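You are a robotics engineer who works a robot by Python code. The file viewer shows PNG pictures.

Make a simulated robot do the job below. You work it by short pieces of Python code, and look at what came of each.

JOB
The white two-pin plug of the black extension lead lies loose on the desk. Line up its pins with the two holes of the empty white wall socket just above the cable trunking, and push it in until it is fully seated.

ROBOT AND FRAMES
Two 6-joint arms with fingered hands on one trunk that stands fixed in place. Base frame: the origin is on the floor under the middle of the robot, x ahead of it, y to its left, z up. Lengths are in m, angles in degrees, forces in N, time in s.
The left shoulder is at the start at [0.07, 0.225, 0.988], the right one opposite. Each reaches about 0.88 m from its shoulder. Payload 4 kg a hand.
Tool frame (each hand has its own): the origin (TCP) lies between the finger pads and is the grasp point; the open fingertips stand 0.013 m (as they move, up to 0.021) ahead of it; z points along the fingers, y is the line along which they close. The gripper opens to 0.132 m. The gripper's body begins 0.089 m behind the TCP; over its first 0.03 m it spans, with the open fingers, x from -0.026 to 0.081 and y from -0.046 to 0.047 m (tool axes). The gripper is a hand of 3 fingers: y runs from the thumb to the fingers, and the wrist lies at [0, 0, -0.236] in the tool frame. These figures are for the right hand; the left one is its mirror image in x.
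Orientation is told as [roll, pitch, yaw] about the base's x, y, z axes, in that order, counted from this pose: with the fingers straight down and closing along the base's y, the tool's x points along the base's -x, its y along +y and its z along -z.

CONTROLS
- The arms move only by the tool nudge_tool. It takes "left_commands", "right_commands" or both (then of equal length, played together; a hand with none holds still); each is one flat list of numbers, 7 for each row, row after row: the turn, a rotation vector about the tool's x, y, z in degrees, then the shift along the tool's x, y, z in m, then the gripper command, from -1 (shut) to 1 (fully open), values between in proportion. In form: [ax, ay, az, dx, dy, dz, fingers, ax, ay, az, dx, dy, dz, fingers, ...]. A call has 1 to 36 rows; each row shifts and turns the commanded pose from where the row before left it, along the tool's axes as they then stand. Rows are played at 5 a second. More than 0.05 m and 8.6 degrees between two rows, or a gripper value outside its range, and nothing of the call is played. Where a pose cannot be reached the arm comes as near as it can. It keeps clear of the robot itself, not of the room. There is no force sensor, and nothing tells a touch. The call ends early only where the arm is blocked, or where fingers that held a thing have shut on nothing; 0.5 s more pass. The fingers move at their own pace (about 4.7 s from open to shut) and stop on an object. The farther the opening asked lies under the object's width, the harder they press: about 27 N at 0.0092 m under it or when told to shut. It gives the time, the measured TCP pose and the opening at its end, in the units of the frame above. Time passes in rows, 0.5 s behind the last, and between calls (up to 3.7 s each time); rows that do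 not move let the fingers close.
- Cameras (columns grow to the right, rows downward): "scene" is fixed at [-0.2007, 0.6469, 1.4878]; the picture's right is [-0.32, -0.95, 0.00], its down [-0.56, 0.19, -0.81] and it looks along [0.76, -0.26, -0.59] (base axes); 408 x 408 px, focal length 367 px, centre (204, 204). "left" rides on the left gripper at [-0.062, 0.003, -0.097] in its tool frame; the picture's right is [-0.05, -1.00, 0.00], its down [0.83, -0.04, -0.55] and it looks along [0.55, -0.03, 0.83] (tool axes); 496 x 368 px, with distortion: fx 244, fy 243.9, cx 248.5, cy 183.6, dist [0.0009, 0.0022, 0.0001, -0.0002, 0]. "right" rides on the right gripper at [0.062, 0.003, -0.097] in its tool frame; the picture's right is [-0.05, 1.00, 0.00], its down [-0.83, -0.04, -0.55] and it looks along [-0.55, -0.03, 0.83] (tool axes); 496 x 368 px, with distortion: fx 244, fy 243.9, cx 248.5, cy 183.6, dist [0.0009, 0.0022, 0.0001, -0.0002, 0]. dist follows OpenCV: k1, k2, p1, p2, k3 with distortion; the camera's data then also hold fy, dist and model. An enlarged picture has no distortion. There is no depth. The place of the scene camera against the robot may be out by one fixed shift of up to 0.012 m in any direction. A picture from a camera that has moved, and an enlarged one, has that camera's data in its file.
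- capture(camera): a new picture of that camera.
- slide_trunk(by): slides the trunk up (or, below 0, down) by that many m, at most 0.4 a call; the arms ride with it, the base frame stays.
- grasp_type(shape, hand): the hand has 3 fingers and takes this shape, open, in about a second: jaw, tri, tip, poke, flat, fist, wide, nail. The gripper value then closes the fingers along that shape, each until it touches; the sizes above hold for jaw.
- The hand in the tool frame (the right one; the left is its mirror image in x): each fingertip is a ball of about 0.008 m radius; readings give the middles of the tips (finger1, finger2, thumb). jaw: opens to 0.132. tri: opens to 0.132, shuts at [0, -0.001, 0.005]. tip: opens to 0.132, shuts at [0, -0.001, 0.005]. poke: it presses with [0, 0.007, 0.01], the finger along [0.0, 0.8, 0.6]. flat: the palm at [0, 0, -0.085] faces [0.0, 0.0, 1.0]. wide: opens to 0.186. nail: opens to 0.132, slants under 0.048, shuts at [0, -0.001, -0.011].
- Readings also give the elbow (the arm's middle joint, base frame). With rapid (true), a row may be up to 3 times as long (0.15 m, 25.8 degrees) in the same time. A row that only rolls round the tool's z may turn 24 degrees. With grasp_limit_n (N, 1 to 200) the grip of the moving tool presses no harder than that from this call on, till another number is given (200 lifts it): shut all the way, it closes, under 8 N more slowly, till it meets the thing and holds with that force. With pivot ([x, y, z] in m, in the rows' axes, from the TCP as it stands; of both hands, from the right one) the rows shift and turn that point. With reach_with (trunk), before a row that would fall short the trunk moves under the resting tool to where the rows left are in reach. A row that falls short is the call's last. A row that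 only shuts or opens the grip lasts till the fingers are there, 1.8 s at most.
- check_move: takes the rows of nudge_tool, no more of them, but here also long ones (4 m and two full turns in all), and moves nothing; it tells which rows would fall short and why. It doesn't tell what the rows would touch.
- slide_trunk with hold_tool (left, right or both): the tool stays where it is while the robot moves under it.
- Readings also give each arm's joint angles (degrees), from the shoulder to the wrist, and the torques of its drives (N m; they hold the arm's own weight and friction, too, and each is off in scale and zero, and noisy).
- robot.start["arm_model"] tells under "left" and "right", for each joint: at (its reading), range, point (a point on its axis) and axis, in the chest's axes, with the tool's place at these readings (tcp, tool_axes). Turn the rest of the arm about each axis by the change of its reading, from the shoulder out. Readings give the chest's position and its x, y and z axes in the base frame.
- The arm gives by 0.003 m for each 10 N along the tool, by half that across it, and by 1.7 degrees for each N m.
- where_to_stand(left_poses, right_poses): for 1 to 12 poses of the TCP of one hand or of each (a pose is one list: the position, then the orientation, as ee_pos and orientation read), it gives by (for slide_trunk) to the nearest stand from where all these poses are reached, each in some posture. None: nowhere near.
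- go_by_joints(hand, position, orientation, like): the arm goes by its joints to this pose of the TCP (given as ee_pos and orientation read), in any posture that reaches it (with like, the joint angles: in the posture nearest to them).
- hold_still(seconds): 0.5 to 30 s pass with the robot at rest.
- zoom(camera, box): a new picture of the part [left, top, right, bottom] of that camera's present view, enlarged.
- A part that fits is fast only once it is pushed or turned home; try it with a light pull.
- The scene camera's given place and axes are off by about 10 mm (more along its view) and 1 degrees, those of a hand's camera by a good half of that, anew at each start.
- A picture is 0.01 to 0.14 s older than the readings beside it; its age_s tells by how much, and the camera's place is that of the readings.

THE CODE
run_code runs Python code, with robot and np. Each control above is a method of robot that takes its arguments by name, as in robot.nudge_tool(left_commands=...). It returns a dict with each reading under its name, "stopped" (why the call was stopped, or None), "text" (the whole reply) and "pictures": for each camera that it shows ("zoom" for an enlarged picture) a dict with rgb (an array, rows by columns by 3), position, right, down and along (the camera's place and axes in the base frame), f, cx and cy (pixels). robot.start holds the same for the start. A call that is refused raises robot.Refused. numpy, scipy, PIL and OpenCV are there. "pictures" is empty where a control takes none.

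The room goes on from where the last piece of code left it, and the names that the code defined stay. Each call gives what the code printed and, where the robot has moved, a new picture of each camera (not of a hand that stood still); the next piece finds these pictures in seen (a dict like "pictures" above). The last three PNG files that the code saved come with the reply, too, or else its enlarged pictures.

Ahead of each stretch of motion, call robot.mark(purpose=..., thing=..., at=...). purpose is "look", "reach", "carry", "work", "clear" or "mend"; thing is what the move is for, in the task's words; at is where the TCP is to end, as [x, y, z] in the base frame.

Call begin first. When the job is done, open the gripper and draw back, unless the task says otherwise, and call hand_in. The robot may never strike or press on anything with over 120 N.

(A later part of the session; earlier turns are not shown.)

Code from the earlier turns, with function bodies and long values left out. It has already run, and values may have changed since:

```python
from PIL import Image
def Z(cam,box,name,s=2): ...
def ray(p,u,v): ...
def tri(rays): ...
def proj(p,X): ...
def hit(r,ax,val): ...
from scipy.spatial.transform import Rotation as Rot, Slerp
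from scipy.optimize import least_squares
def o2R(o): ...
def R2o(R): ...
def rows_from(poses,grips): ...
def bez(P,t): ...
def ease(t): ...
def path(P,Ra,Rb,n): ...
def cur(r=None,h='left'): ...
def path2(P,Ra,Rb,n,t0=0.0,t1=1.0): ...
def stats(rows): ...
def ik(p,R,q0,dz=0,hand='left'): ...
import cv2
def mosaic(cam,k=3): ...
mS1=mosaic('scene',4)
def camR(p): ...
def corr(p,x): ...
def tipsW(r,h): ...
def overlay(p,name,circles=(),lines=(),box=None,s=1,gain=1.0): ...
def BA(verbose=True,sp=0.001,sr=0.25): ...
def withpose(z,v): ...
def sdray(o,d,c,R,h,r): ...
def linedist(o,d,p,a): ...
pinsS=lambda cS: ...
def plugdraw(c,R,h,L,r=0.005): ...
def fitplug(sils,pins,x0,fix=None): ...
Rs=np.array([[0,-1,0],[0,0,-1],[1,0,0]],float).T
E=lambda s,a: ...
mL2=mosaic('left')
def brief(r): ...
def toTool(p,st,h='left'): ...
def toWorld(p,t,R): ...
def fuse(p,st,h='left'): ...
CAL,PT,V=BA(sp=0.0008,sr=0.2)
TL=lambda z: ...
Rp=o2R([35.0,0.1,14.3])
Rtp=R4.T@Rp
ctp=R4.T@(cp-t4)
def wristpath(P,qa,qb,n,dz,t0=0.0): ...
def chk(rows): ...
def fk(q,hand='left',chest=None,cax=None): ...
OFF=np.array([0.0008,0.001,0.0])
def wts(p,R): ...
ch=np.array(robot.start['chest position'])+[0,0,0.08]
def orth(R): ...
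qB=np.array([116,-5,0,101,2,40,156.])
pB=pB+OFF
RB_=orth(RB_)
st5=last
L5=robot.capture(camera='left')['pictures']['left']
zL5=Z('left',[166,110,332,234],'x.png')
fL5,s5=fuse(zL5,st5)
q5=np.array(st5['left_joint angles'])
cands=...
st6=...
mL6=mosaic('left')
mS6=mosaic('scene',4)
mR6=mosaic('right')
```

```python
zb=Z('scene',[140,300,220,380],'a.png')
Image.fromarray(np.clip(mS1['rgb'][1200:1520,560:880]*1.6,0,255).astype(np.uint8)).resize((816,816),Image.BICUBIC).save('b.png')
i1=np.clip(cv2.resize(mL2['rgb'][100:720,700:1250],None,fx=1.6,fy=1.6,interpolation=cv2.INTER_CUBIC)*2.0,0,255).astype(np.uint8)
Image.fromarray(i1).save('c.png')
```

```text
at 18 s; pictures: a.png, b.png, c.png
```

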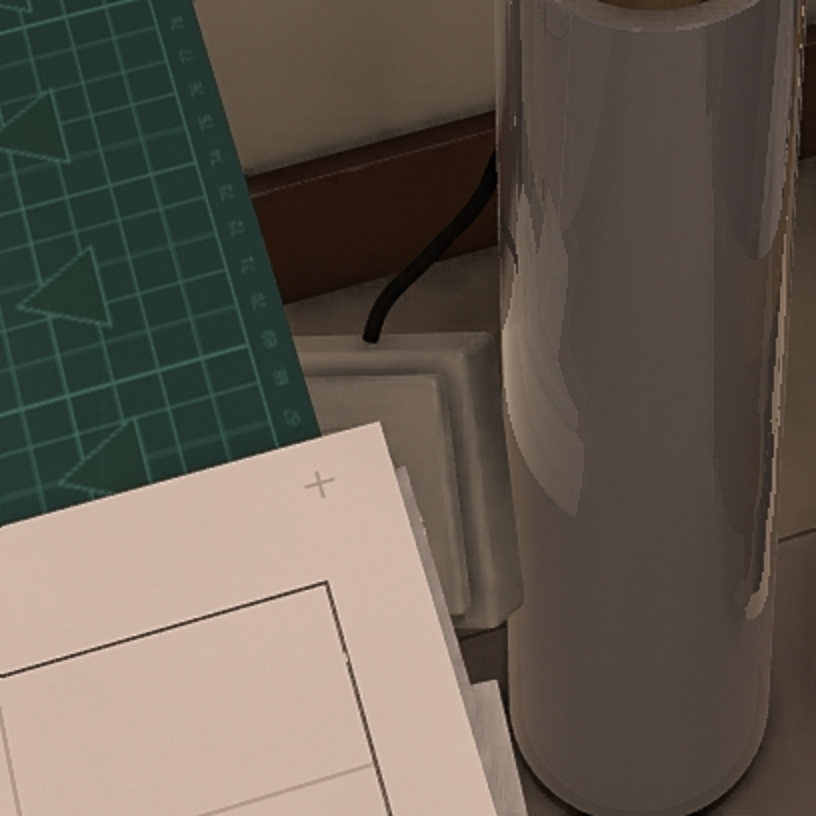

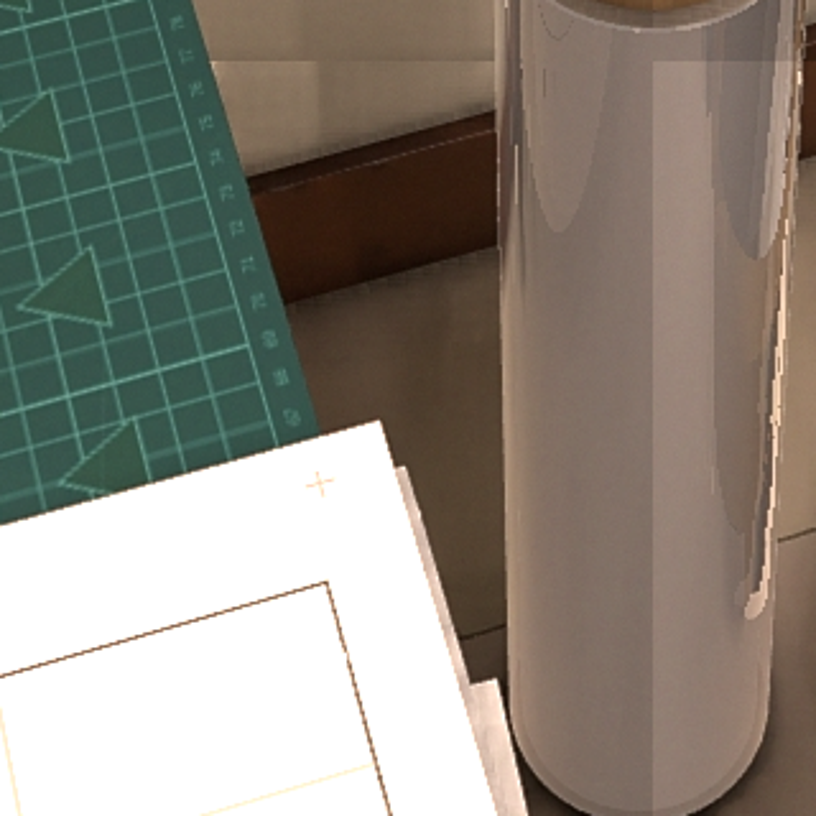

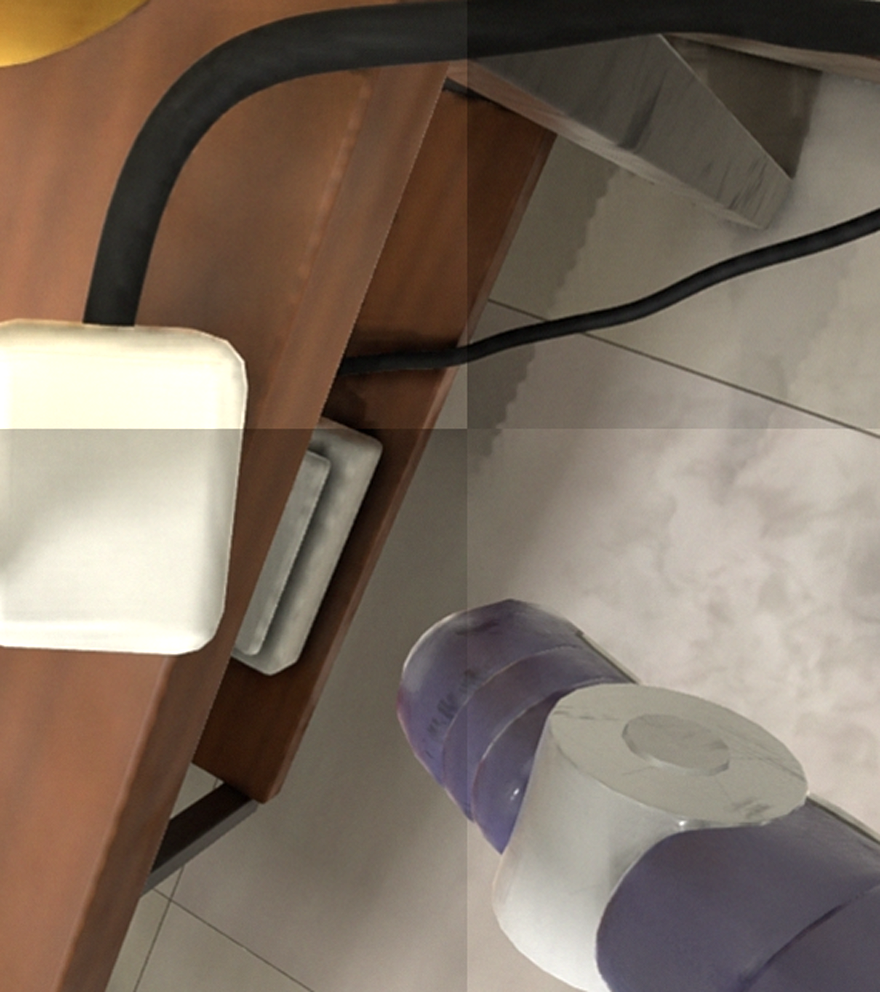

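```python
fL6,s6=fuse(mL6,st6);cL6=corr(fL6,CAL['left']);cL5=corr(fuse(L5,st5)[0],CAL['left']);cR6=corr(fuse(mR6,st6,'right')[0],CAL['right']);cS6=withpose(mS6,V['S'])
print('shelf far corner',tri([ray(V['L2'],1045,185),ray(cL5,274,90)]))
print('block near corner',tri([ray(V['L2'],870,521),ray(corr(fL5,CAL['left']),255/2,395/2)]))
for z in (0,0.03,0.05,0.1,0.15,0.2,0.25):
    print(z,[hit(ray(withpose(zb,V['S']),u/2,v/2),2,z).round(3) for u,v in [(370,340),(470,345),(500,625),(440,378),(465,612)]])
cordL6=np.array([(762,385),(775,270),(812,180),(760,215),(660,248),(560,297),(470,307),(400,355),(250,399),(170,413),(75,446),(0,445)],float)
dense=np.vstack([np.linspace(a,b,30) for a,b in zip(cordL6[:-1],cordL6[1:])])
for uv in [(515,203),(503,245),(492,295),(474,330),(467,380),(450,430),(433,478),(421,506),(353,672),(330,697),(307,733)]:
    rs=[tri([ray(cS6,uv[0]+400,uv[1]+600),ray(cL6,*w)]) for w in dense];e=np.array([r[1][0] for r in rs])
    print(uv,[(dense[i].round(),rs[i][0].round(3)) for i in range(1,len(e)-1) if e[i]<=e[i-1] and e[i]<e[i+1] and e[i]<0.002])
cordR6=np.array([(1376,650),(1358,600),(1360,575),(1300,495),(1265,410),(1228,370),(1238,290),(1238,203),(1240,100)],float)/2+[800,0]
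dense=np.vstack([np.linspace(a,b,30) for a,b in zip(cordR6[:-1],cordR6[1:])])
for uv in [(492,295),(474,330),(467,380),(450,430),(433,478),(421,506),(353,672),(330,697),(307,733)]:
    rs=[tri([ray(cS6,uv[0]+400,uv[1]+600),ray(cR6,*w)]) for w in dense];e=np.array([r[1][0] for r in rs])
    print(uv,[(dense[i].round(),rs[i][0].round(3)) for i in range(1,len(e)-1) if e[i]<=e[i-1] and e[i]<e[i+1] and e[i]<0.004])
print('block corner',tri([ray(withpose(zb,V['S']),488/2,334/2),ray(cR6,800+1265/2,217/2)]))
print('holes',tri([ray(cL6,1054,277.5),ray(V['S'],969,781),ray(V['R1'],1397,428)]),tri([ray(cL6,1100,324),ray(V['S'],988,777),ray(V['R1'],1364.5,430)]))
zr=Z('right',[436,10,496,55],'a.png');zl=Z('left',[0,110,100,184],'b.png')
```

```text
shelf far corner (array([0.7351, 0.6125, 0.4451]), [np.float64(0.00044308022689269446), np.float64(0.00044308022689265835)])
block near corner (array([0.6022, 0.5647, 0.6685]), [np.float64(0.005588383727780991), np.float64(0.0055883837277812595)])
0 [array([0.791, 0.422, 0.   ]), array([0.775, 0.38 , 0.   ]), array([0.643, 0.406, 0.   ]), array([ 0.763,  0.398, -0.   ]), array([0.653, 0.418, 0.   ])]
0.03 [array([0.771, 0.426, 0.03 ]), array([0.755, 0.385, 0.03 ]), array([0.626, 0.411, 0.03 ]), array([0.744, 0.402, 0.03 ]), array([0.636, 0.423, 0.03 ])]
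0.05 [array([0.758, 0.429, 0.05 ]), array([0.742, 0.389, 0.05 ]), array([0.615, 0.414, 0.05 ]), array([0.731, 0.406, 0.05 ]), array([0.624, 0.426, 0.05 ])]
0.1 [array([0.725, 0.437, 0.1  ]), array([0.71 , 0.398, 0.1  ]), array([0.587, 0.422, 0.1  ]), array([0.699, 0.414, 0.1  ]), array([0.596, 0.433, 0.1  ])]
0.15 [array([0.692, 0.444, 0.15 ]), array([0.677, 0.406, 0.15 ]), array([0.559, 0.43 , 0.15 ]), array([0.667, 0.422, 0.15 ]), array([0.568, 0.441, 0.15 ])]
0.2 [array([0.659, 0.451, 0.2  ]), array([0.645, 0.415, 0.2  ]), array([0.531, 0.438, 0.2  ]), array([0.634, 0.43 , 0.2  ]), array([0.539, 0.448, 0.2  ])]
0.25 [array([0.626, 0.459, 0.25 ]), array([0.612, 0.424, 0.25 ]), array([0.502, 0.446, 0.25 ]), array([0.602, 0.438, 0.25 ]), array([0.511, 0.456, 0.25 ])]
(515, 203) [(array([794., 223.]), array([0.736, 0.228, 0.746])), (array([812., 180.]), array([0.753, 0.222, 0.733])), (array([760., 215.]), array([0.728, 0.234, 0.753]))]
(503, 245) [(array([701., 234.]), array([0.766, 0.224, 0.678])), (array([660., 248.]), array([0.748, 0.233, 0.693])), (array([560., 297.]), array([0.716, 0.247, 0.721]))]
(492, 295) [(array([646., 255.]), array([0.797, 0.218, 0.594])), (array([560., 297.]), array([0.749, 0.24 , 0.638]))]
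(474, 330) [(array([489., 305.]), array([0.75 , 0.254, 0.599])), (array([427., 337.]), array([0.725, 0.264, 0.622])), (array([379., 361.]), array([0.711, 0.27 , 0.636]))]
(467, 380) [(array([520., 301.]), array([0.793, 0.242, 0.496])), (array([400., 355.]), array([0.73 , 0.269, 0.56 ]))]
(450, 430) [(array([489., 305.]), array([0.811, 0.25 , 0.413])), (array([429., 335.]), array([0.768, 0.267, 0.459])), (array([379., 361.]), array([0.739, 0.278, 0.489]))]
(433, 478) [(array([470., 307.]), array([0.833, 0.258, 0.322])), (array([317., 379.]), array([0.727, 0.299, 0.444]))]
(421, 506) [(array([260., 396.]), array([0.71 , 0.316, 0.428])), (array([250., 399.]), array([0.706, 0.318, 0.433]))]
(353, 672) [(array([ 59., 446.]), array([0.649, 0.404, 0.291]))]
(330, 697) []
(307, 733) []
(492, 295) [(array([1482.,  308.]), array([0.748, 0.239, 0.638])), (array([1479.,  300.]), array([0.745, 0.239, 0.638]))]
(474, 330) [(array([1477.,  283.]), array([0.741, 0.258, 0.608]))]
(467, 380) [(array([1449.,  246.]), array([0.726, 0.268, 0.562]))]
(450, 430) [(array([1437.,  215.]), array([0.714, 0.288, 0.517])), (array([1432.,  205.]), array([0.71 , 0.287, 0.516]))]
(433, 478) [(array([1420.,  191.]), array([0.704, 0.307, 0.469])), (array([1414.,  185.]), array([0.703, 0.305, 0.467]))]
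(421, 506) [(array([1415.,  178.]), array([0.698, 0.321, 0.442]))]
(353, 672) [(array([1419.,   89.]), array([0.643, 0.405, 0.299]))]
(330, 697) [(array([1419.,   89.]), array([0.644, 0.429, 0.269]))]
(307, 733) [(array([1419.,   80.]), array([0.638, 0.454, 0.231]))]
block corner (array([0.6379, 0.4302, 0.2627]), [np.float64(0.02999842756057716), np.float64(0.02999842756057733)])
holes (array([0.7923, 0.1514, 0.7147]), [np.float64(0.000492119535306943), np.float64(0.0002514087686156048), np.float64(0.0002533073641869979)]) (array([0.7923, 0.1324, 0.7151]), [np.float64(0.00021312941532888684), np.float64(0.0002255618305224895), np.float64(2.261828882078067e-05)])
at 18 s; pictures: a.png, b.png
```

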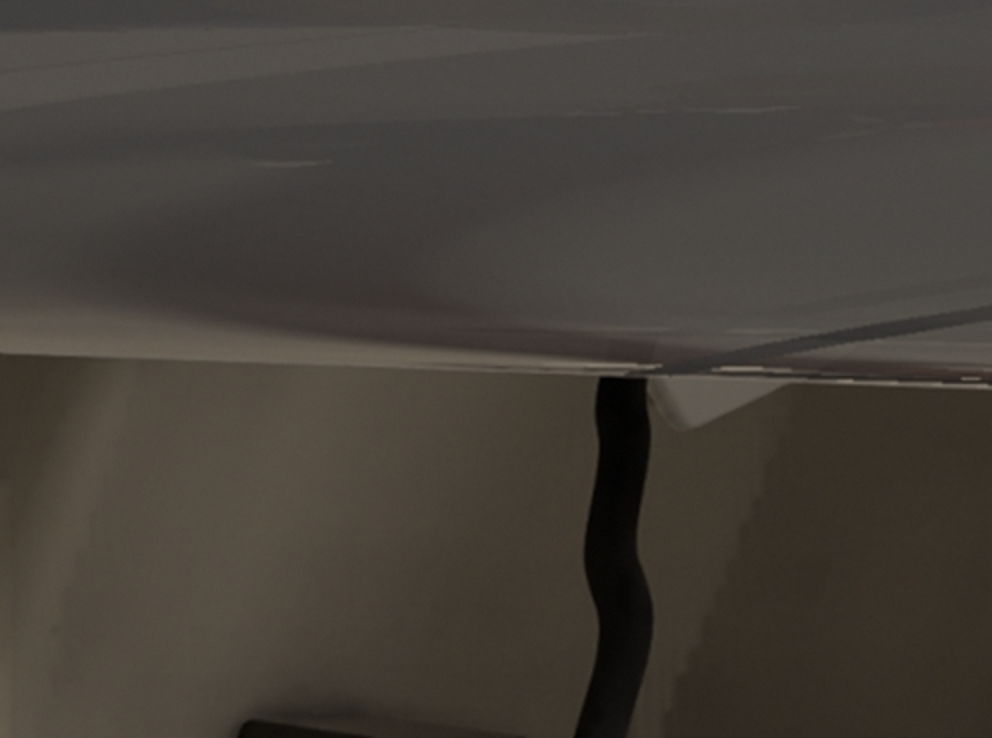

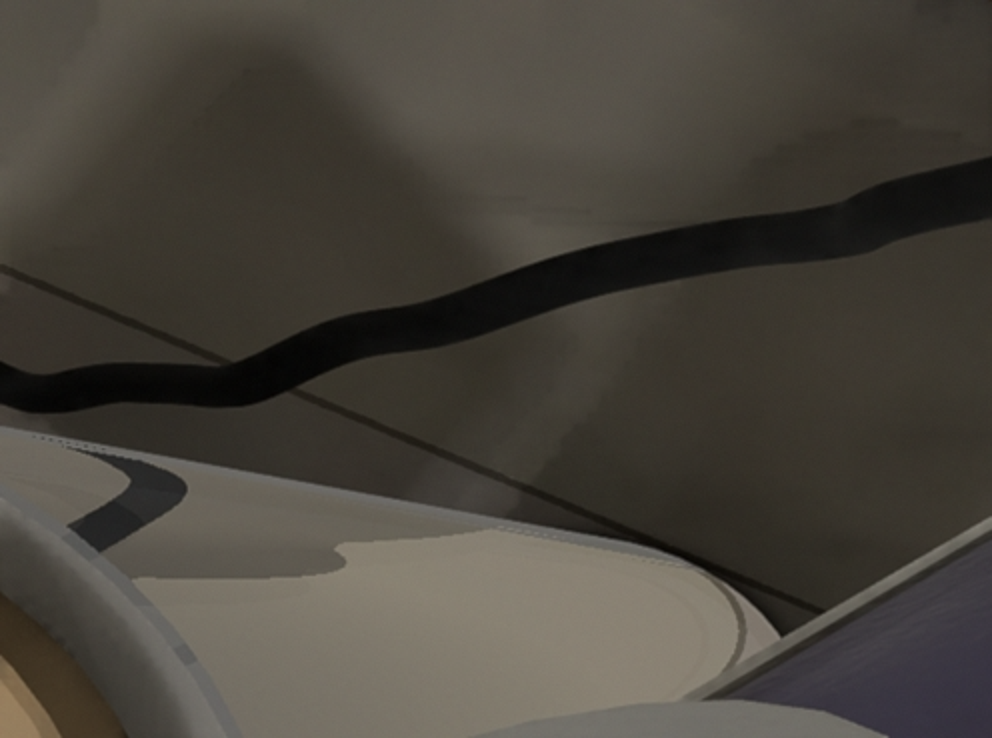

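```python
now=robot.capture(camera='scene');print(now['text'])
n=now['pictures']['scene']
cr=lambda im:cv2.resize(np.clip(im[270:390,150:240]*1.7,0,255).astype(np.uint8),None,fx=7,fy=7,interpolation=cv2.INTER_CUBIC)
Image.fromarray(np.hstack([cr(seen['scene']['rgb']),cr(n['rgb'])])).save('a.png')
def shift(A,B,box):
    x0,y0,x1,y1=box
    a=cv2.cvtColor(A[y0:y1,x0:x1],cv2.COLOR_RGB2GRAY).astype(np.float32);b=cv2.cvtColor(B[y0:y1,x0:x1],cv2.COLOR_RGB2GRAY).astype(np.float32)
    cc,M=cv2.findTransformECC(a,b,np.eye(2,3,dtype=np.float32),cv2.MOTION_TRANSLATION);return M[:,2],round(cc,3)
for nm,b in dict(rolltop=(750,1095,815,1210),rolltop2=(818,1095,885,1210),rollfoot=(750,1480,815,1535),film=(1000,975,1090,1040),glue=(910,1155,960,1220),tape=(335,715,405,812)).items(): print(nm,shift(mS1['rgb'],mS6['rgb'],b))
print('roll top',tri([ray(V['S'],816,1147),ray(V['L2'],1420,720)]))
for z in (0.445,0.47): print(z,[hit(ray(V['L2'],700+u/1.6,100+v/1.6),2,z).round(3) for u,v in [(382,443),(298,664),(268,674),(328,460),(255,652),(270,803),(340,367),(555,135)]])
Image.fromarray(np.clip(cv2.resize(zL5['rgb'],None,fx=2.5,fy=2.5,interpolation=cv2.INTER_CUBIC)*2.5,0,255).astype(np.uint8)).save('b.png')
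Image.fromarray(np.clip(cv2.resize(zb['rgb'][100:380,120:300],None,fx=4,fy=4,interpolation=cv2.INTER_CUBIC)*2.2,0,255).astype(np.uint8)).save('c.png')
```

```text
taken
rolltop (array([ 0.0067, -0.2055], dtype=float32), 0.975)
rolltop2 (array([-0.0956,  0.1342], dtype=float32), 0.953)
rollfoot (array([-0.1076, -1.1581], dtype=float32), 0.978)
film (array([-0.0049,  0.0028], dtype=float32), 0.999)
glue (array([-0.0901, -0.3158], dtype=float32), 0.965)
tape (array([0.0598, 0.01  ], dtype=float32), 0.998)
roll top (array([0.5835, 0.3605, 0.53  ]), [np.float64(0.005370693951108602), np.float64(0.005370693951108875)])
0.445 [array([0.619, 0.628, 0.445]), array([0.519, 0.626, 0.445]), array([0.508, 0.637, 0.445]), array([0.604, 0.646, 0.445]), array([0.514, 0.646, 0.445]), array([0.452, 0.613, 0.445]), array([0.64 , 0.655, 0.445]), array([0.736, 0.612, 0.445])]
0.47 [array([0.624, 0.62 , 0.47 ]), array([0.529, 0.618, 0.47 ]), array([0.519, 0.629, 0.47 ]), array([0.61 , 0.638, 0.47 ]), array([0.525, 0.637, 0.47 ]), array([0.466, 0.607, 0.47 ]), array([0.644, 0.646, 0.47 ]), array([0.735, 0.605, 0.47 ])]
at 18 s; pictures: a.png, b.png, c.png
```

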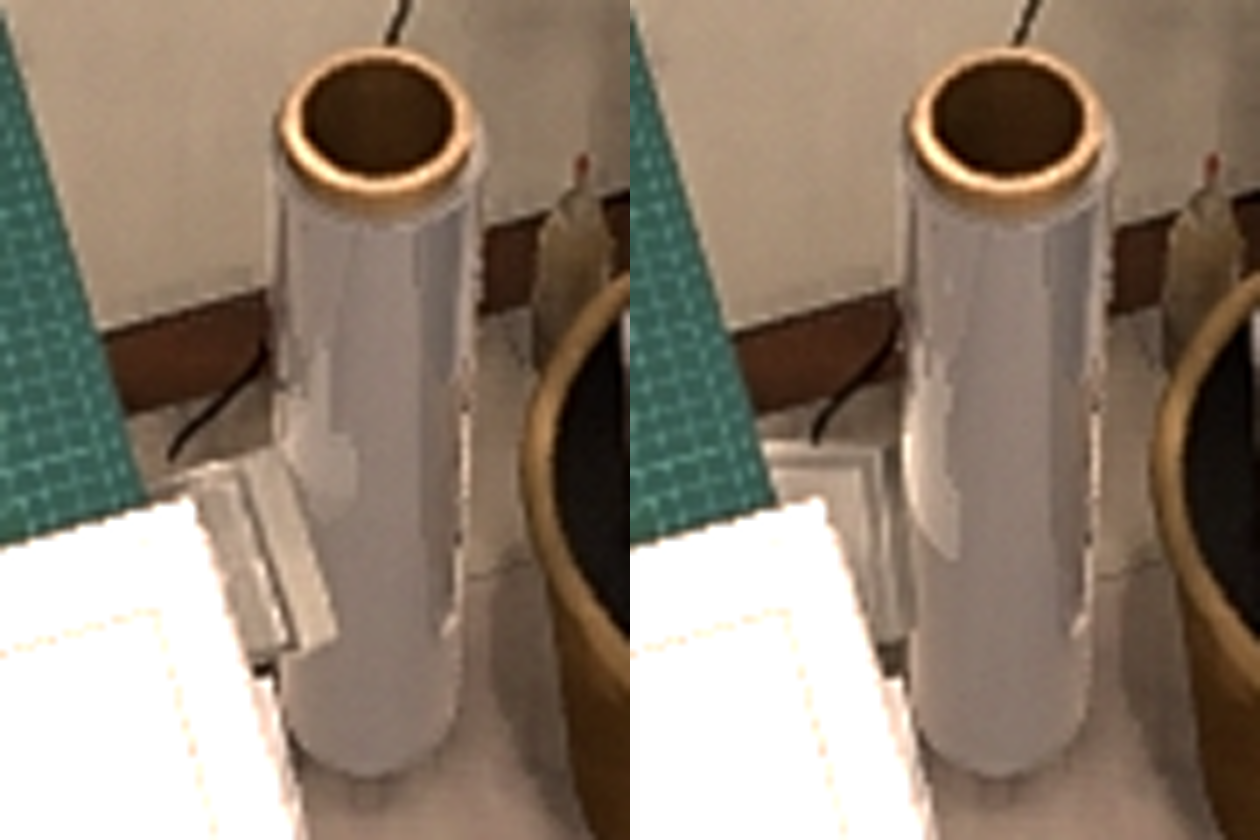

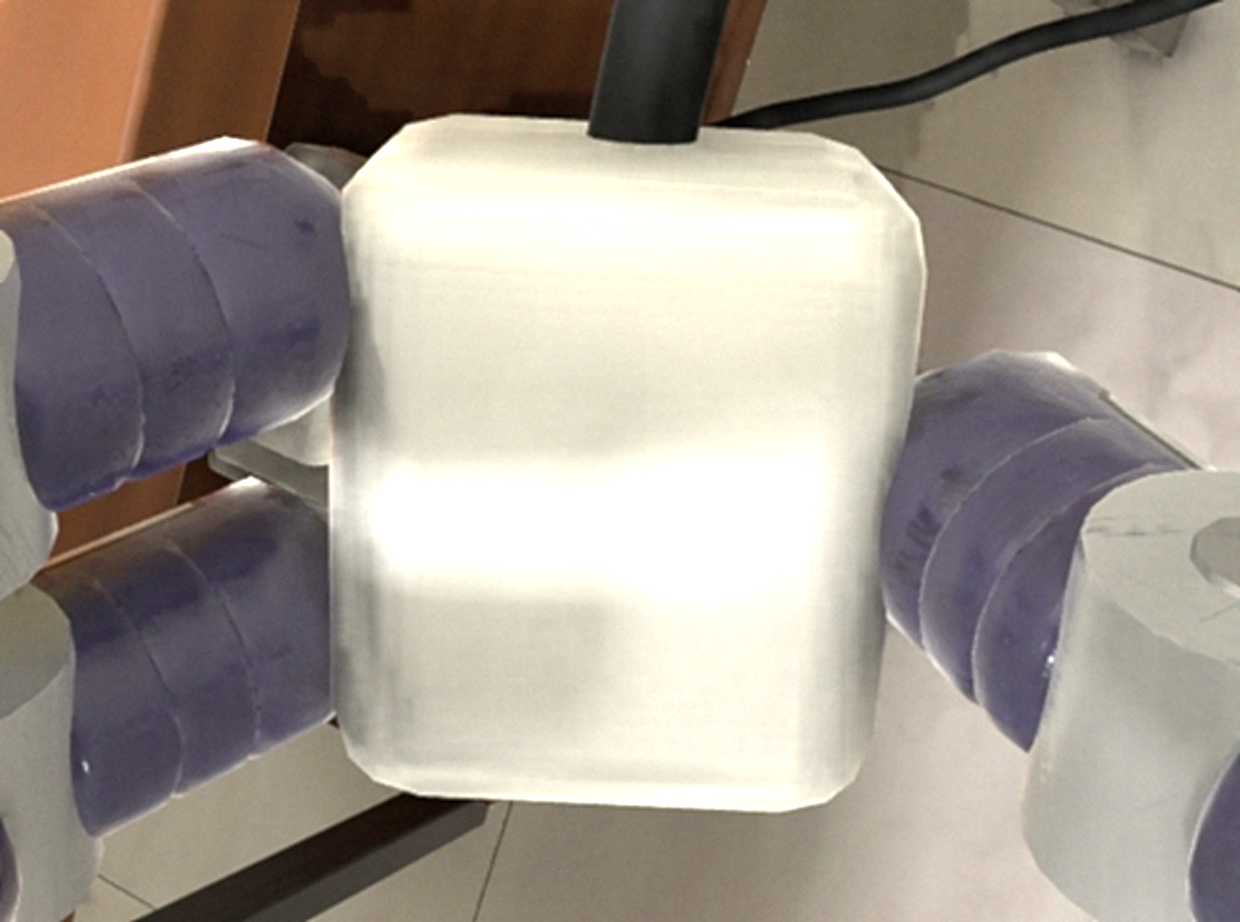

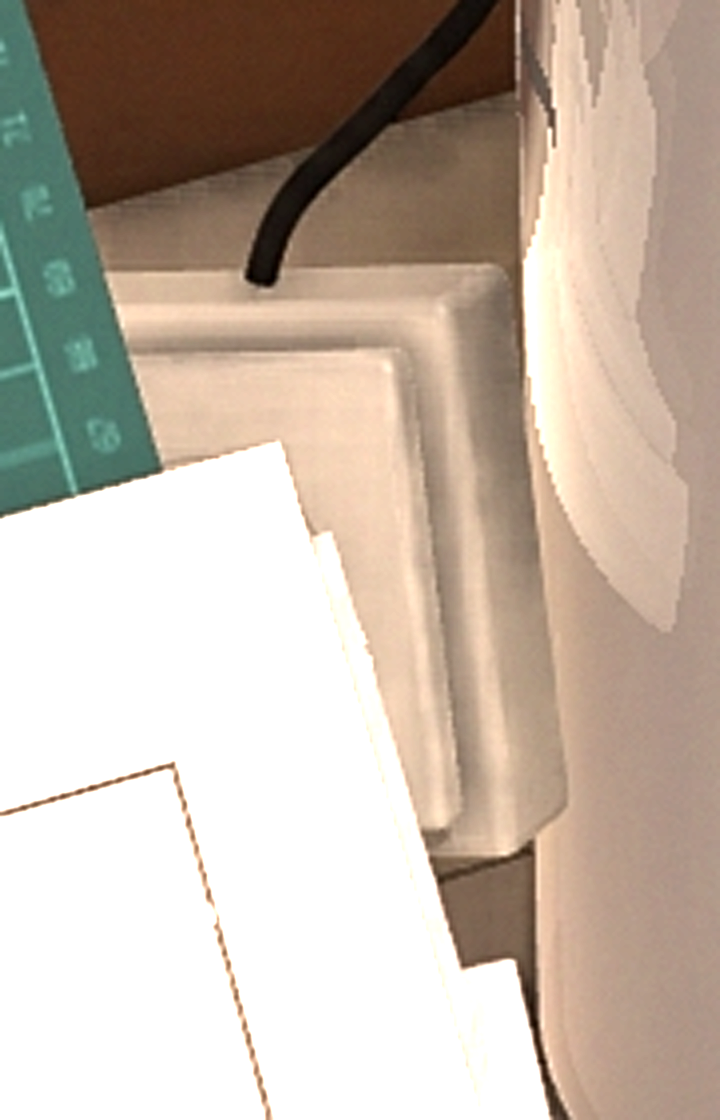

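```python
c5=corr(fL5,CAL['left'])
for z in (0.445,0.46,0.475): print(z,[hit(ray(c5,u/2.5,v/2.5),2,z).round(3) for u,v in [(288,148),(210,465),(325,505),(305,462),(355,160)]])
def fitcircle(obsl,x0):
    def f(x):
        return np.concatenate([[np.linalg.norm(hit(ray(c,*uv),2,x[2])[:2]-x[:2])-x[3] for uv in pts] for c,pts in obsl])
    s=least_squares(f,x0);return s.x,np.abs(s.fun).max()
print('roll top',fitcircle([(V['S'],[(763,1148),(816,1108),(868,1145),(816,1189)]),(V['L2'],[(1282,645),(1330,600),(1400,582),(1487,592)]),(V['L1'],[(1048,575),(1070,620),(1110,644)])],[0.58,0.37,0.52,0.04]))
print('roll foot',[hit(ray(V['S'],*uv),2,0).round(3) for uv in [(760,1480),(812,1525),(862,1480)]])
print('bin rim',fitcircle([(V['S'],[(899,1355),(1060,1218),(1242,1375),(1085,1519),(950,1247),(1190,1268)]),(V['L1'],[(1088,690),(1290,526),(1475,680),(1230,852),(1400,560)]),(V['R1'],[(1140,101),(1030,60),(1260,50)])],[0.5,0.17,0.33,0.15]))
print('paper top',tri([ray(V['S'],1099,1245),ray(V['L1'],1405,603)]),tri([ray(V['S'],1053,1228),ray(V['L1'],1375,565)]))
print('basket',fitcircle([(V['S'],[(1095,1140),(1190,1066),(1310,1160),(1210,1232)]),(V['R1'],[(780,130),(880,253),(1004,100)])],[0.65,-0.1,0.3,0.1]))
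print('leg foot',hit(ray(V['L2'],1176,243),2,0),hit(ray(V['L2'],1195,210),2,0))
# desk's lower edge
print('desk underside',[hit(ray(V['L2'],*uv),1,0.55).round(3) for uv in [(978,152),(820,580),(720,850)]])
print('frame',[hit(ray(V['L2'],*uv),0,0.455).round(3) for uv in [(862,600),(792,658)]],[hit(ray(cL5,*uv),0,0.455).round(3) for uv in [(230,220),(175,250)]])
Image.fromarray(np.clip(cv2.resize(L5['rgb'],None,fx=3,fy=3,interpolation=cv2.INTER_CUBIC)*2.3,0,255).astype(np.uint8)).save('a.png')
Image.fromarray(np.clip(mL2['rgb'][450:,500:1200]*2.5,0,255).astype(np.uint8)).save('b.png')
```

```text
0.445 [array([0.614, 0.746, 0.445]), array([0.511, 0.746, 0.445]), array([0.515, 0.701, 0.445]), array([0.525, 0.712, 0.445]), array([0.618, 0.722, 0.445])]
0.46 [array([0.617, 0.736, 0.46 ]), array([0.516, 0.735, 0.46 ]), array([0.52 , 0.692, 0.46 ]), array([0.53 , 0.702, 0.46 ]), array([0.62 , 0.712, 0.46 ])]
0.475 [array([0.619, 0.725, 0.475]), array([0.522, 0.725, 0.475]), array([0.526, 0.683, 0.475]), array([0.535, 0.693, 0.475]), array([0.622, 0.702, 0.475])]
roll top (array([0.5927, 0.3626, 0.5163, 0.0444]), np.float64(0.0014688938410183372))
roll foot [array([0.604, 0.414, 0.   ]), array([0.541, 0.377, 0.   ]), array([0.57 , 0.312, 0.   ])]
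bin rim (array([0.4814, 0.1508, 0.2784, 0.1571]), np.float64(0.004665603450188349))
paper top (array([0.5848, 0.0663, 0.2719]), [np.float64(0.0011370481996035267), np.float64(0.001137048199603452)]) (array([0.6137, 0.1021, 0.2788]), [np.float64(0.0003040879724352208), np.float64(0.00030408797243533655)])
basket (array([ 0.6548, -0.0878,  0.2896,  0.111 ]), np.float64(0.0018065943237283305))
leg foot [0.7387 0.5876 0.    ] [0.7705 0.5859 0.    ]
desk underside [array([0.724, 0.55 , 0.731]), array([0.611, 0.55 , 0.73 ]), array([0.49 , 0.55 , 0.729])]
frame [array([0.455, 0.616, 0.454]), array([0.455, 0.612, 0.559])] [array([0.455, 0.61 , 0.467]), array([0.455, 0.609, 0.639])]
at 18 s; pictures: a.png, b.png
```

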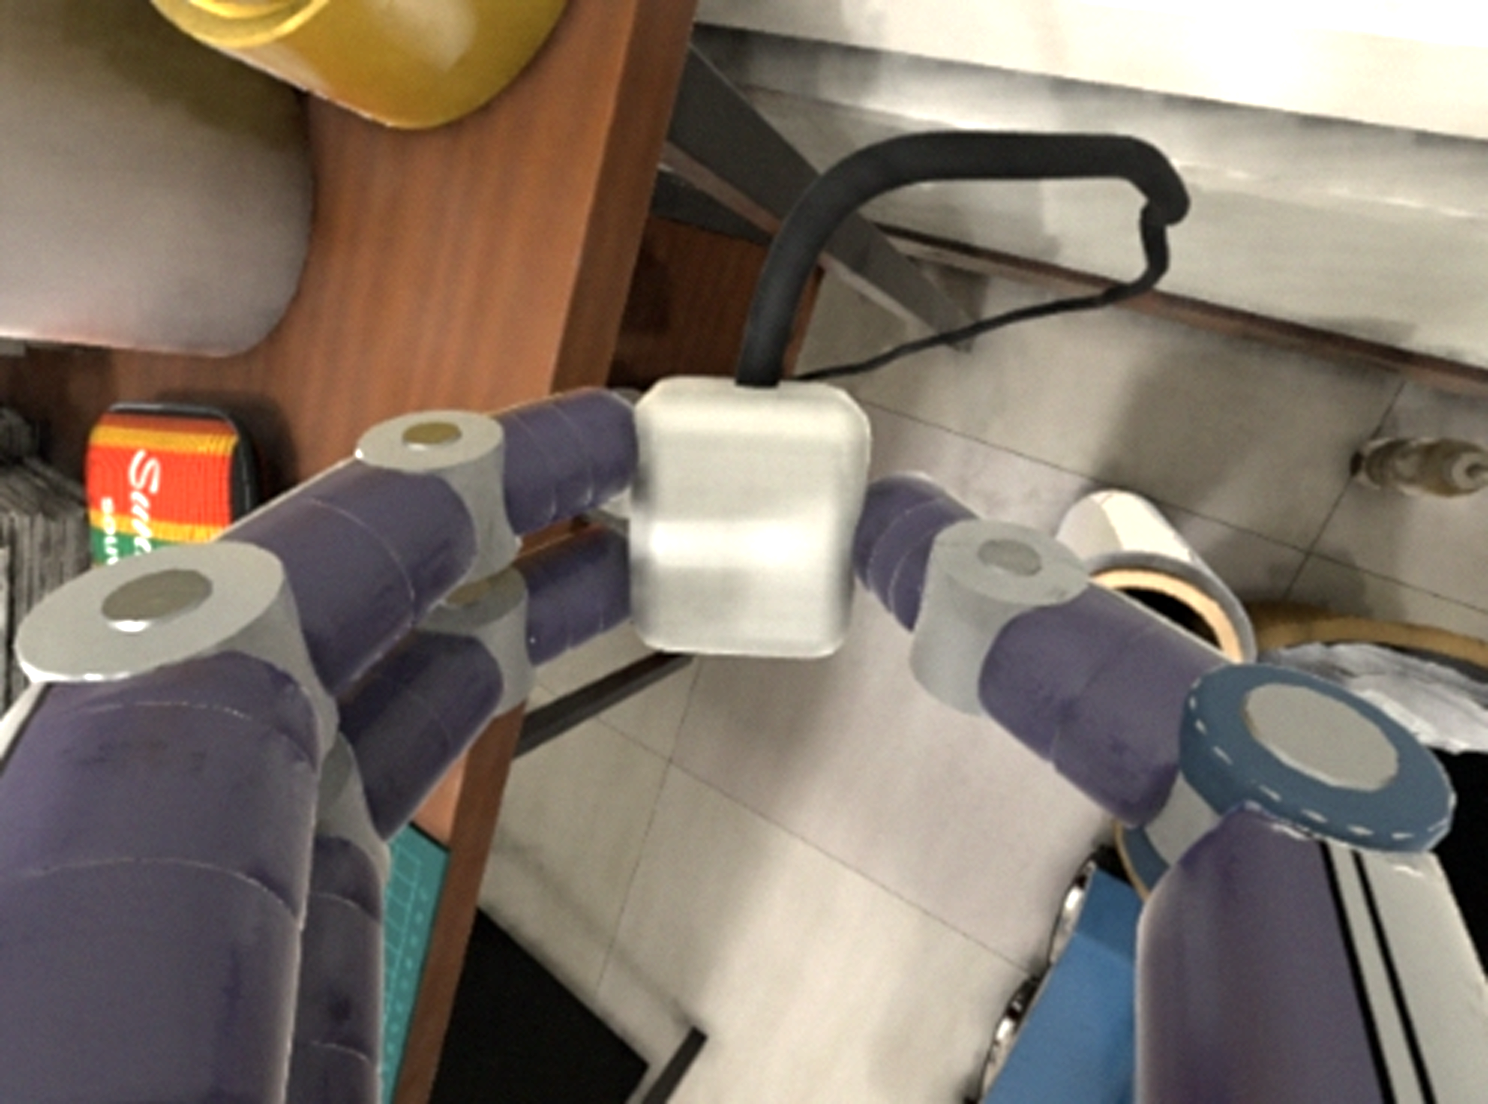

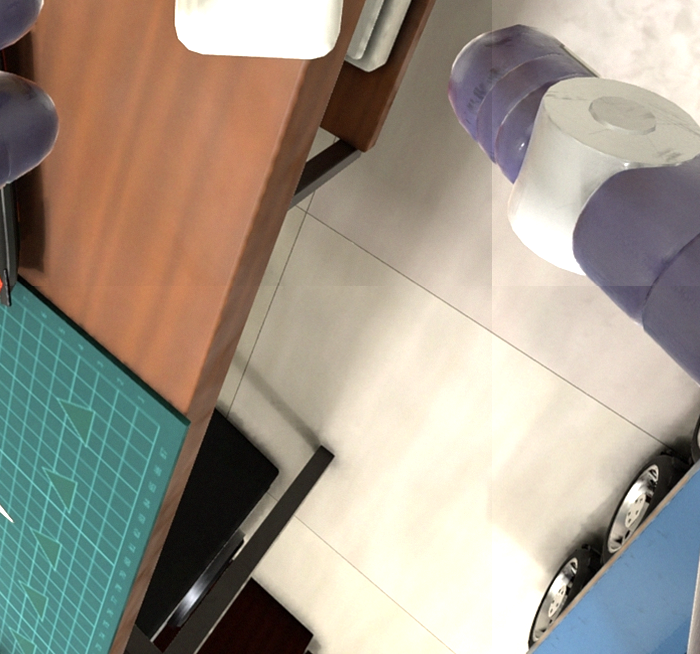

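```python
def frame(z,y):
    z=np.array(z,float);z/=np.linalg.norm(z);y=np.array(y,float);y=y-z*(y@z);y/=np.linalg.norm(y);return np.array([np.cross(y,z),y,z]).T
def dirv(az,el): az,el=np.radians([az,el]);return np.array([np.cos(az)*np.cos(el),np.sin(az)*np.cos(el),np.sin(el)])
def ikb(p,R,hand,dz,sgn):
    best=None
    for j5 in (-120,0,120):
        q,e=ik(np.array(p,float),R,[110,5,0,80,j5,50*sgn,0],dz,hand)
        if np.sign(q[5])!=sgn: q[5]*=-1;q[4]+=180;q[6]+=180
        q[4:]=(q[4:]+180)%360-180
        if q[3]>10 and (best is None or e<best[1]): best=(q,e)
    return best or (q,e)
p,R,_=fk(st6['right_joint angles'],'right',st6['chest position']);print(p+OFF,st6['right_ee_pos'],R2o(R))
t6,R6=cur(s6)
for p,az,el,up in [([0.62,0.42,1.25],20,10,25),([0.62,0.42,1.25],20,30,25),([0.64,0.06,1.25],0,30,25),([0.64,0.08,1.2],0,30,25),([0.66,0.1,1.2],10,30,25)]:
    z=dirv(az,el);R=frame(z,[0,0,-1])@E('z',up)
    q,e=ikb(p,R,'left',0.08,1);print('crane',p,az,el,q.round(0),round(e,3),(-R@Rtp[:,0]).round(2))
for az in (30,50,70,90):
  for el in (-30,-45):
    c=np.array([0.64,0.12,0.56]);p=c-dirv(az,0)*0.033+[0,0,0.02]
    R=frame(dirv(az,el),dirv(az-90,0));q,e=ikb(p,R,'right',0.08,-1);print('right grab',az,el,q.round(0),round(e,3),R[:,0].round(2))
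for yaw in (190,210):
    u=dirv(yaw,0);v=dirv(yaw+90,0);w=np.array([0,0,1.]);c=np.array([0.56,-0.02,0.72])
    b=-v*np.cos(.6)-u*np.sin(.6)
    q,e=ikb(c+v*0.033+u*0.02,frame(b,w),'right',0.08,-1);print('handover R',yaw,q.round(0),round(e,3))
    for s in (1,-1):
        R=frame(v-w,s*u);q,e=ikb(c-v*0.04,R,'left',0.08,1);print('handover L',s,q.round(0),round(e,3),'cam',(-R[:,0]).round(2))
u=dirv(-22,0);v=dirv(68,0);c=np.array([0.595,0.648,0.461])
for dz in (-0.02,-0.08,-0.15):
    for s in (1,-1):
        R=frame(v-w,s*u);q,e=ikb(c-v*0.04,R,'left',dz,1);print('shelf',dz,s,q.round(0),round(e,3),np.array(fk(q,'left',np.array(robot.start['chest position'])+[0,0,dz])[2])[[3,4,5]].round(2).tolist())
```

```text
[ 0.6625 -0.223   1.0195] [0.661, -0.2256, 1.0184] [-0.0057  0.2929  0.0002]
crane [0.62, 0.42, 1.25] 20 10 [229. 139.   0. 122.   7.  74.   1.] 0.0 [-0.16  0.88  0.44]
crane [0.62, 0.42, 1.25] 20 30 [169.  43.   0. 121. -14.  76. 117.] 0.0 [-0.31  0.83  0.47]
crane [0.64, 0.06, 1.25] 0 30 [171. -52.   0. 117.  37.  60. 179.] 0.0 [-0.01  0.88  0.47]
crane [0.64, 0.08, 1.2] 0 30 [162. -49.   0. 119.  37.  71. 178.] 0.0 [-0.01  0.88  0.47]
crane [0.66, 0.1, 1.2] 10 30 [158. -46.   0. 113.  46.  69. 164.] 0.0 [-0.16  0.87  0.47]
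right grab 30 -30 [  84.  -30.    0.   72. -177.  -48.  -95.] 0.0 [0.43 0.25 0.87]
right grab 30 -45 [  92.  -33.    0.   73. -175.  -27.  -91.] 0.0 [0.61 0.35 0.71]
right grab 50 -30 [ 83. -20.   0.  67. 145. -46. -83.] 0.0 [0.32 0.38 0.87]
right grab 50 -45 [ 90. -24.   0.  69. 139. -27. -71.] 0.0 [0.45 0.54 0.71]
right grab 70 -30 [ 77. -13.   0.  48. 102. -46. -59.] 0.0 [0.17 0.47 0.87]
right grab 70 -45 [ 85. -17.   0.  53.  89. -33. -44.] 0.0 [0.24 0.66 0.71]
right grab 90 -30 [ 62. -10.   0.  11.  67. -56. -32.] 0.119 [0.   0.5  0.87]
right grab 90 -45 [ 66. -13.   0.  11.  49. -54. -17.] 0.041 [0.   0.71 0.71]
handover R 190 [  91.    7.    0.   88.  107.  -90. -179.] 0.0
handover L 1 [117.  -7.   0.  96. -92.  46. -63.] 0.0 cam [-0.12  0.7  -0.71]
handover L -1 [117.  -7.   0.  96. -92.  46. 117.] 0.0 cam [ 0.12 -0.7   0.71]
handover R 210 [  86.    8.    0.   65.   87.  -92. -160.] 0.0
handover L 1 [121. -16.   0. 111. -56.  46. -74.] 0.0 cam [-0.35  0.61 -0.71]
handover L -1 [121. -16.   0. 111. -56.  46. 106.] 0.0 cam [ 0.35 -0.61  0.71]
shelf -0.02 1 [  83.   26.    0.   56.   73.   27. -126.] 0.0 [[0.35, 0.37, 0.9], [0.42, 0.4, 0.83], [0.5, 0.46, 0.64]]
shelf -0.02 -1 [83. 26.  0. 56. 73. 27. 54.] 0.0 [[0.35, 0.37, 0.9], [0.42, 0.4, 0.83], [0.5, 0.45, 0.64]]
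shelf -0.08 1 [  96.   30.    0.   69.   67.   31. -126.] 0.0 [[0.35, 0.38, 0.91], [0.42, 0.42, 0.83], [0.5, 0.46, 0.64]]
shelf -0.08 -1 [96. 30.  0. 69. 67. 31. 54.] 0.0 [[0.35, 0.38, 0.91], [0.42, 0.42, 0.83], [0.5, 0.45, 0.64]]
shelf -0.15 1 [ 110.   34.    0.   79.   66.   35. -132.] 0.0 [[0.33, 0.4, 0.9], [0.4, 0.43, 0.83], [0.5, 0.45, 0.64]]
shelf -0.15 -1 [110.  34.   0.  79.  66.  35.  48.] 0.0 [[0.33, 0.4, 0.9], [0.4, 0.43, 0.83], [0.5, 0.45, 0.64]]
at 18 s; pictures: none, as the robot has not moved
```

```python
def transport(n,T):
    n=np.array(n,float)
    for a,b in zip(T[:-1],T[1:]):
        a=np.array(a,float)/np.linalg.norm(a);b=np.array(b,float)/np.linalg.norm(b);k=np.cross(a,b);s=np.linalg.norm(k)
        if s>1e-9: n=Rot.from_rotvec(k/s*np.arctan2(s,a@b)).apply(n)
    return n
c0=np.array([(0.686,0.564,0.777),(0.707,0.565,0.775),(0.72,0.558,0.765),(0.733,0.543,0.735),(0.743,0.527,0.711),(0.758,0.50,0.645),(0.762,0.478,0.60),(0.768,0.462,0.545),(0.769,0.46,0.49),(0.734,0.511,0.447),(0.70,0.56,0.43),(0.678,0.587,0.435),(0.655,0.62,0.448),(0.642,0.655,0.452),(0.623,0.678,0.46)])
v0=transport(Rp[:,1],[-Rp[:,0]]+list(np.diff(c0,axis=0))+[[-1,0,0]]);print('plug y carried to block',v0)
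tw=np.degrees(np.arctan2(v0[2],v0[1]));print(tw)  # angle from v to it, about u
def vaz(Rplug):
    n=transport(Rplug[:,1],[-Rplug[:,0],[0,0,-1]]);return (np.degrees(np.arctan2(n[1],n[0]))-tw+180)%360-180
print('now, free',vaz(R6@Rtp),'at socket',vaz(Rs))
for el in (-30,0,20):
    for up in (0,20):
        R=frame(dirv(0,el),[0,0,1])@E('z',-up);print(el,up,(-R@Rtp[:,0]).round(2),vaz(R@Rtp).round(0),ikb([0.66,0.17,1.2],R,'left',0.08,1)[0].round(0))
# block pose from the scene picture
cb=withpose(zb,V['S'])
uvb=lambda u,v:np.array([120+u/4,100+v/4])
def f(x):
    R=Rot.from_rotvec(x[3:6]).as_matrix();c=x[:3];h=x[6];a=x[7];hp=x[8]
    pts=[((0.055,0,0),(262,283)),((0.052,-0.052,h-0.002),(443,308)),((0.053,-0.053,-h+0.002),(500,270)),((-0.053,-0.053,h-0.002),(508,848)),((-0.053,-0.053,-h+0.002),(565,812)),((a,-a,h+hp),(392,362)),((-a,-a,h+hp),(438,822))]
    r=np.concatenate([proj(cb,c+R@p)-uvb(*uv) for p,uv in pts])
    e=proj(withpose(zr,cR6),c+R@[0.053,0.053,-h+0.002])-np.array([683,428])/2
    return np.r_[r,e*0.5,(hp-0.008)/0.003]
s=least_squares(f,np.r_[0.6,0.47,0.2,Rot.from_matrix(np.array([[.7,0,.7],[0,1,0],[-.7,0,.7]]).T).as_rotvec(),0.015,0.04,0.008],x_scale=0.01)
print(s.x,s.fun.round(1));print('u,v,w',Rot.from_rotvec(s.x[3:6]).as_matrix().T)
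```

```text
plug y carried to block [0.     0.9998 0.0187]
1.0736267626022864
now, free 151.2697141362072 at socket -91.07362676260229
-30 0 [ 0.2  -0.97 -0.11] -51.0 [ 177.  -11.    0.  103. -159.   14.  170.]
-30 20 [ 0.36 -0.91  0.18] -35.0 [ 177.  -11.    0.  103. -159.   14. -170.]
0 0 [ 0.23 -0.97  0.  ] -78.0 [174. -18.   0. 122.   3.  38.  15.]
0 20 [ 0.23 -0.91  0.34] -73.0 [174. -18.   0. 122.   3.  38.  35.]
20 0 [ 0.21 -0.97  0.08] -99.0 [162. -19.   0. 124.  12.  72.  11.]
20 20 [ 0.1  -0.91  0.39] -102.0 [162. -19.   0. 124.  12.  72.  31.]
[ 0.6242  0.4575  0.1614  0.5489 -0.3787 -0.0542 -0.0088  0.0434 -0.0082] [-2.6 -3.8 -1.4 -0.2  0.6  0.1  0.1  2.4  2.   4.4 -0.4 -0.9  1.5 -1.9
 -0.3  0.3 -5.4]
u,v,w [[ 0.9295 -0.1504  0.3368]
 [-0.0498  0.8535  0.5187]
 [-0.3654 -0.4989  0.7858]]
at 18 s; pictures: none, as the robot has not moved
```

```python
for pit in (20,45,70):
  for yw in (-30,0,30):
    s=least_squares(f,np.r_[0.6,0.47,0.2,Rot.from_matrix(E('z',yw)@E('y',-pit)).as_rotvec(),0.015,0.04,0.008],x_scale=0.01,bounds=([-9]*6+[0.005,0.03,0.002],[9]*6+[0.03,0.05,0.02]))
    print(round(s.cost,1),s.x[:3],s.x[6:],Rot.from_rotvec(s.x[3:6]).as_matrix().T.round(2).tolist())
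for az,el in [(40,15),(50,15),(50,25),(60,20)]:
    R=frame(dirv(az,el),[0,0,1])@E('z',-10);e=-R@Rtp[:,0];p=np.array([0.66,0.47,1.25])-0.055*np.r_[e[:2],0]
    print(az,el,p.round(3),vaz(R@Rtp).round(0),ik(p,R,[160,30,0,110,20,70,20],0.08)[0].round(0))
for az,el in [(-10,15),(-10,25),(0,25)]:
    R=frame(dirv(az,el),[0,0,1])@E('z',-10);e=-R@Rtp[:,0];p=np.array([0.66,0.09,1.25])-0.055*np.r_[e[:2],0]
    print(az,el,p.round(3),vaz(R@Rtp).round(0),ik(p,R,[160,0,0,110,0,70,20],0.08)[0].round(0))
```

```text
119.9 [0.602  0.4631 0.2022] [0.0104 0.0418 0.0048] [[0.61, -0.06, 0.79], [0.6, 0.69, -0.41], [-0.52, 0.72, 0.45]]
119.9 [0.602  0.4631 0.2022] [0.0104 0.0418 0.0048] [[0.61, -0.06, 0.79], [0.6, 0.69, -0.41], [-0.52, 0.72, 0.45]]
119.9 [0.602  0.4631 0.2022] [0.0104 0.0418 0.0048] [[0.61, -0.06, 0.79], [0.6, 0.69, -0.41], [-0.52, 0.72, 0.45]]
119.9 [0.602  0.4631 0.2022] [0.0104 0.0418 0.0048] [[0.61, -0.06, 0.79], [0.6, 0.69, -0.41], [-0.52, 0.72, 0.45]]
119.9 [0.602  0.4631 0.2022] [0.0104 0.0418 0.0048] [[0.61, -0.06, 0.79], [0.6, 0.69, -0.41], [-0.52, 0.72, 0.45]]
119.9 [0.602  0.4631 0.2022] [0.0104 0.0418 0.0048] [[0.61, -0.06, 0.79], [0.6, 0.69, -0.41], [-0.52, 0.72, 0.45]]
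119.9 [0.602  0.4631 0.2022] [0.0104 0.0418 0.0048] [[0.61, -0.06, 0.79], [0.6, 0.69, -0.41], [-0.52, 0.72, 0.45]]
119.9 [0.602  0.4631 0.2022] [0.0104 0.0418 0.0048] [[0.61, -0.06, 0.79], [0.6, 0.69, -0.41], [-0.52, 0.72, 0.45]]
119.9 [0.602  0.4631 0.2022] [0.0104 0.0418 0.0048] [[0.61, -0.06, 0.79], [0.6, 0.69, -0.41], [-0.52, 0.72, 0.45]]
40 15 [0.619 0.504 1.25 ] -54.0 [173.  37.   0. 114.  17.  69. -42.]
50 15 [0.613 0.497 1.25 ] -44.0 [167.  25.   0. 112.  31.  76. -39.]
50 25 [0.615 0.498 1.25 ] -56.0 [162.  28.   0. 111.  20.  86. -34.]
60 20 [0.61  0.489 1.25 ] -40.0 [159.  16.   0. 107.  40.  85. -36.]
-10 15 [0.66  0.144 1.25 ] -104.0 [171. -13.   0. 121.  -5.  58.  27.]
-10 25 [0.662 0.143 1.25 ] -116.0 [164. -13.   0. 120.   0.  73.  24.]
0 25 [0.653 0.143 1.25 ] -106.0 [167. -26.   0. 121.  18.  68.  24.]
at 18 s; pictures: none, as the robot has not moved
```

```python
sm=lambda t,a=0,b=1:(lambda u:3*u*u-2*u**3)(np.clip((t-a)/(b-a),0,1))
def solve_arm(q,target,dz,hand='left',off=None):
    chh=np.array(robot.start['chest position'])+[0,0,dz];q=np.array(q,float)
    def g(x):
        q[[0,1,3]]=x;p,R,_=fk(q,hand,chh);p=p+OFF
        return p+(off(R) if off else 0)-target
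    s=least_squares(g,q[[0,1,3]],xtol=1e-12,ftol=1e-14,gtol=1e-14);q[[0,1,3]]=s.x
    p,R,_=fk(q,hand,chh);return q,p+OFF,orth(R)
sus=lambda R:0.055*np.r_[(-R@Rtp[:,0])[:2],0]
q6,_=ik(t6,R6,st6['left_joint angles'],0.08);s_0=t6+sus(R6);print(q6,s_0)
n=36;q=q6.copy();ps=[];Q=[]
for i in range(n+1):
    t=i/n
    xy=bez([s_0[:2],(0.66,0.30),(0.61,0.42),(0.625,0.485),(0.655,0.475)],0.7*sm(t,0,0.8)+0.3*min(1,t/0.8))
    z=s_0[2]+(1.25-s_0[2])*(0.85*sm(t,0.1,1)+0.15*t)
    q[4]=q6[4]+(25-q6[4])*sm(t,0.1,1);q[5]=q6[5]+(82-q6[5])*(0.8*sm(t,0.15,1)+0.2*t);q[6]=q6[6]+(-35-q6[6])*(0.5*sm(t,0,0.8)+0.5*min(1,t/0.8))
    q,p,R=solve_arm(q,np.r_[xy,z],0.08,off=sus);ps.append((p,R));Q.append(q.copy())
    if i%3==0: print(i,q.round(0),p.round(3),'sus',xy.round(3),'exit',(-R@Rtp[:,0]).round(2),'pins',(R@Rtp[:,2]).round(2),vaz(R@Rtp).round(0))
rows=rows_from(ps,[-1]*n);print(stats(rows),chk(rows))
```

```text
[120.0768   3.2917   0.      95.8954 -25.111   19.5533 145.7359] [0.7372 0.2416 0.7404]
0 [120.   3.   0.  96. -25.  20. 146.] [0.694 0.212 0.74 ] sus [0.737 0.242] exit [0.79 0.53 0.3 ] pins [ 0.49 -0.25 -0.84] 151.0
3 [123.   7.   0. 100. -25.  21. 134.] [0.675 0.232 0.747] sus [0.721 0.255] exit [0.84 0.42 0.36] pins [ 0.47 -0.22 -0.85] 140.0
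6 [127.  16.   0. 107. -24.  22. 117.] [0.65  0.264 0.76 ] sus [0.697 0.281] exit [0.86 0.3  0.41] pins [ 0.47 -0.2  -0.86] 128.0
9 [134.  30.   0. 114. -21.  25.  97.] [0.625 0.304 0.792] sus [0.671 0.318] exit [0.83 0.26 0.49] pins [ 0.54 -0.2  -0.82] 127.0
12 [144.  52.   0. 121. -17.  30.  74.] [0.61  0.344 0.838] sus [0.649 0.363] exit [0.71 0.34 0.62] pins [ 0.7  -0.2  -0.69] 144.0
15 [156.  77.   0. 125. -11.  36.  51.] [0.608 0.381 0.895] sus [0.635 0.407] exit [0.49 0.47 0.74] pins [ 0.86 -0.12 -0.5 ] 175.0
18 [171.  97.   0. 127.  -4.  44.  27.] [0.616 0.413 0.959] sus [0.631 0.442] exit [0.27 0.53 0.8 ] pins [ 0.94  0.02 -0.34] -153.0
21 [187. 112.   0. 126.   3.  53.   6.] [0.628 0.435 1.026] sus [0.636 0.465] exit [0.13 0.54 0.83] pins [ 0.96  0.14 -0.24] -131.0
24 [202. 122.   0. 123.   9.  61. -13.] [0.639 0.446 1.09 ] sus [0.644 0.475] exit [0.08 0.52 0.85] pins [ 0.95  0.2  -0.22] -125.0
27 [217. 129.   0. 119.  16.  68. -28.] [0.647 0.448 1.149] sus [0.652 0.476] exit [0.09 0.5  0.86] pins [ 0.95  0.21 -0.23] -128.0
30 [228. 133.   0. 116.  20.  75. -35.] [0.649 0.445 1.198] sus [0.655 0.475] exit [0.11 0.54 0.83] pins [ 0.96  0.17 -0.24] -128.0
33 [236. 136.   0. 112.  24.  80. -35.] [0.648 0.441 1.233] sus [0.655 0.475] exit [0.12 0.62 0.78] pins [ 0.96  0.11 -0.24] -125.0
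36 [240. 138.   0. 110.  25.  82. -35.] [0.648 0.439 1.25 ] sus [0.655 0.475] exit [0.13 0.65 0.74] pins [ 0.97  0.08 -0.25] -124.0
(36, np.float64(5.34), np.float64(0.0241)) left hand would fall short: row 28, 29, 30, 31, 32, 33, 34, 36 (row 28: joint 1 at its end (1 is at the shoulder); short by 0.017 m and 1.0 degrees; the last pose is in reach with the trunk moved by 0.15 m; with reach_with the robot looks for a place from which the rows are in reach)
at 18 s; pictures: scene
```

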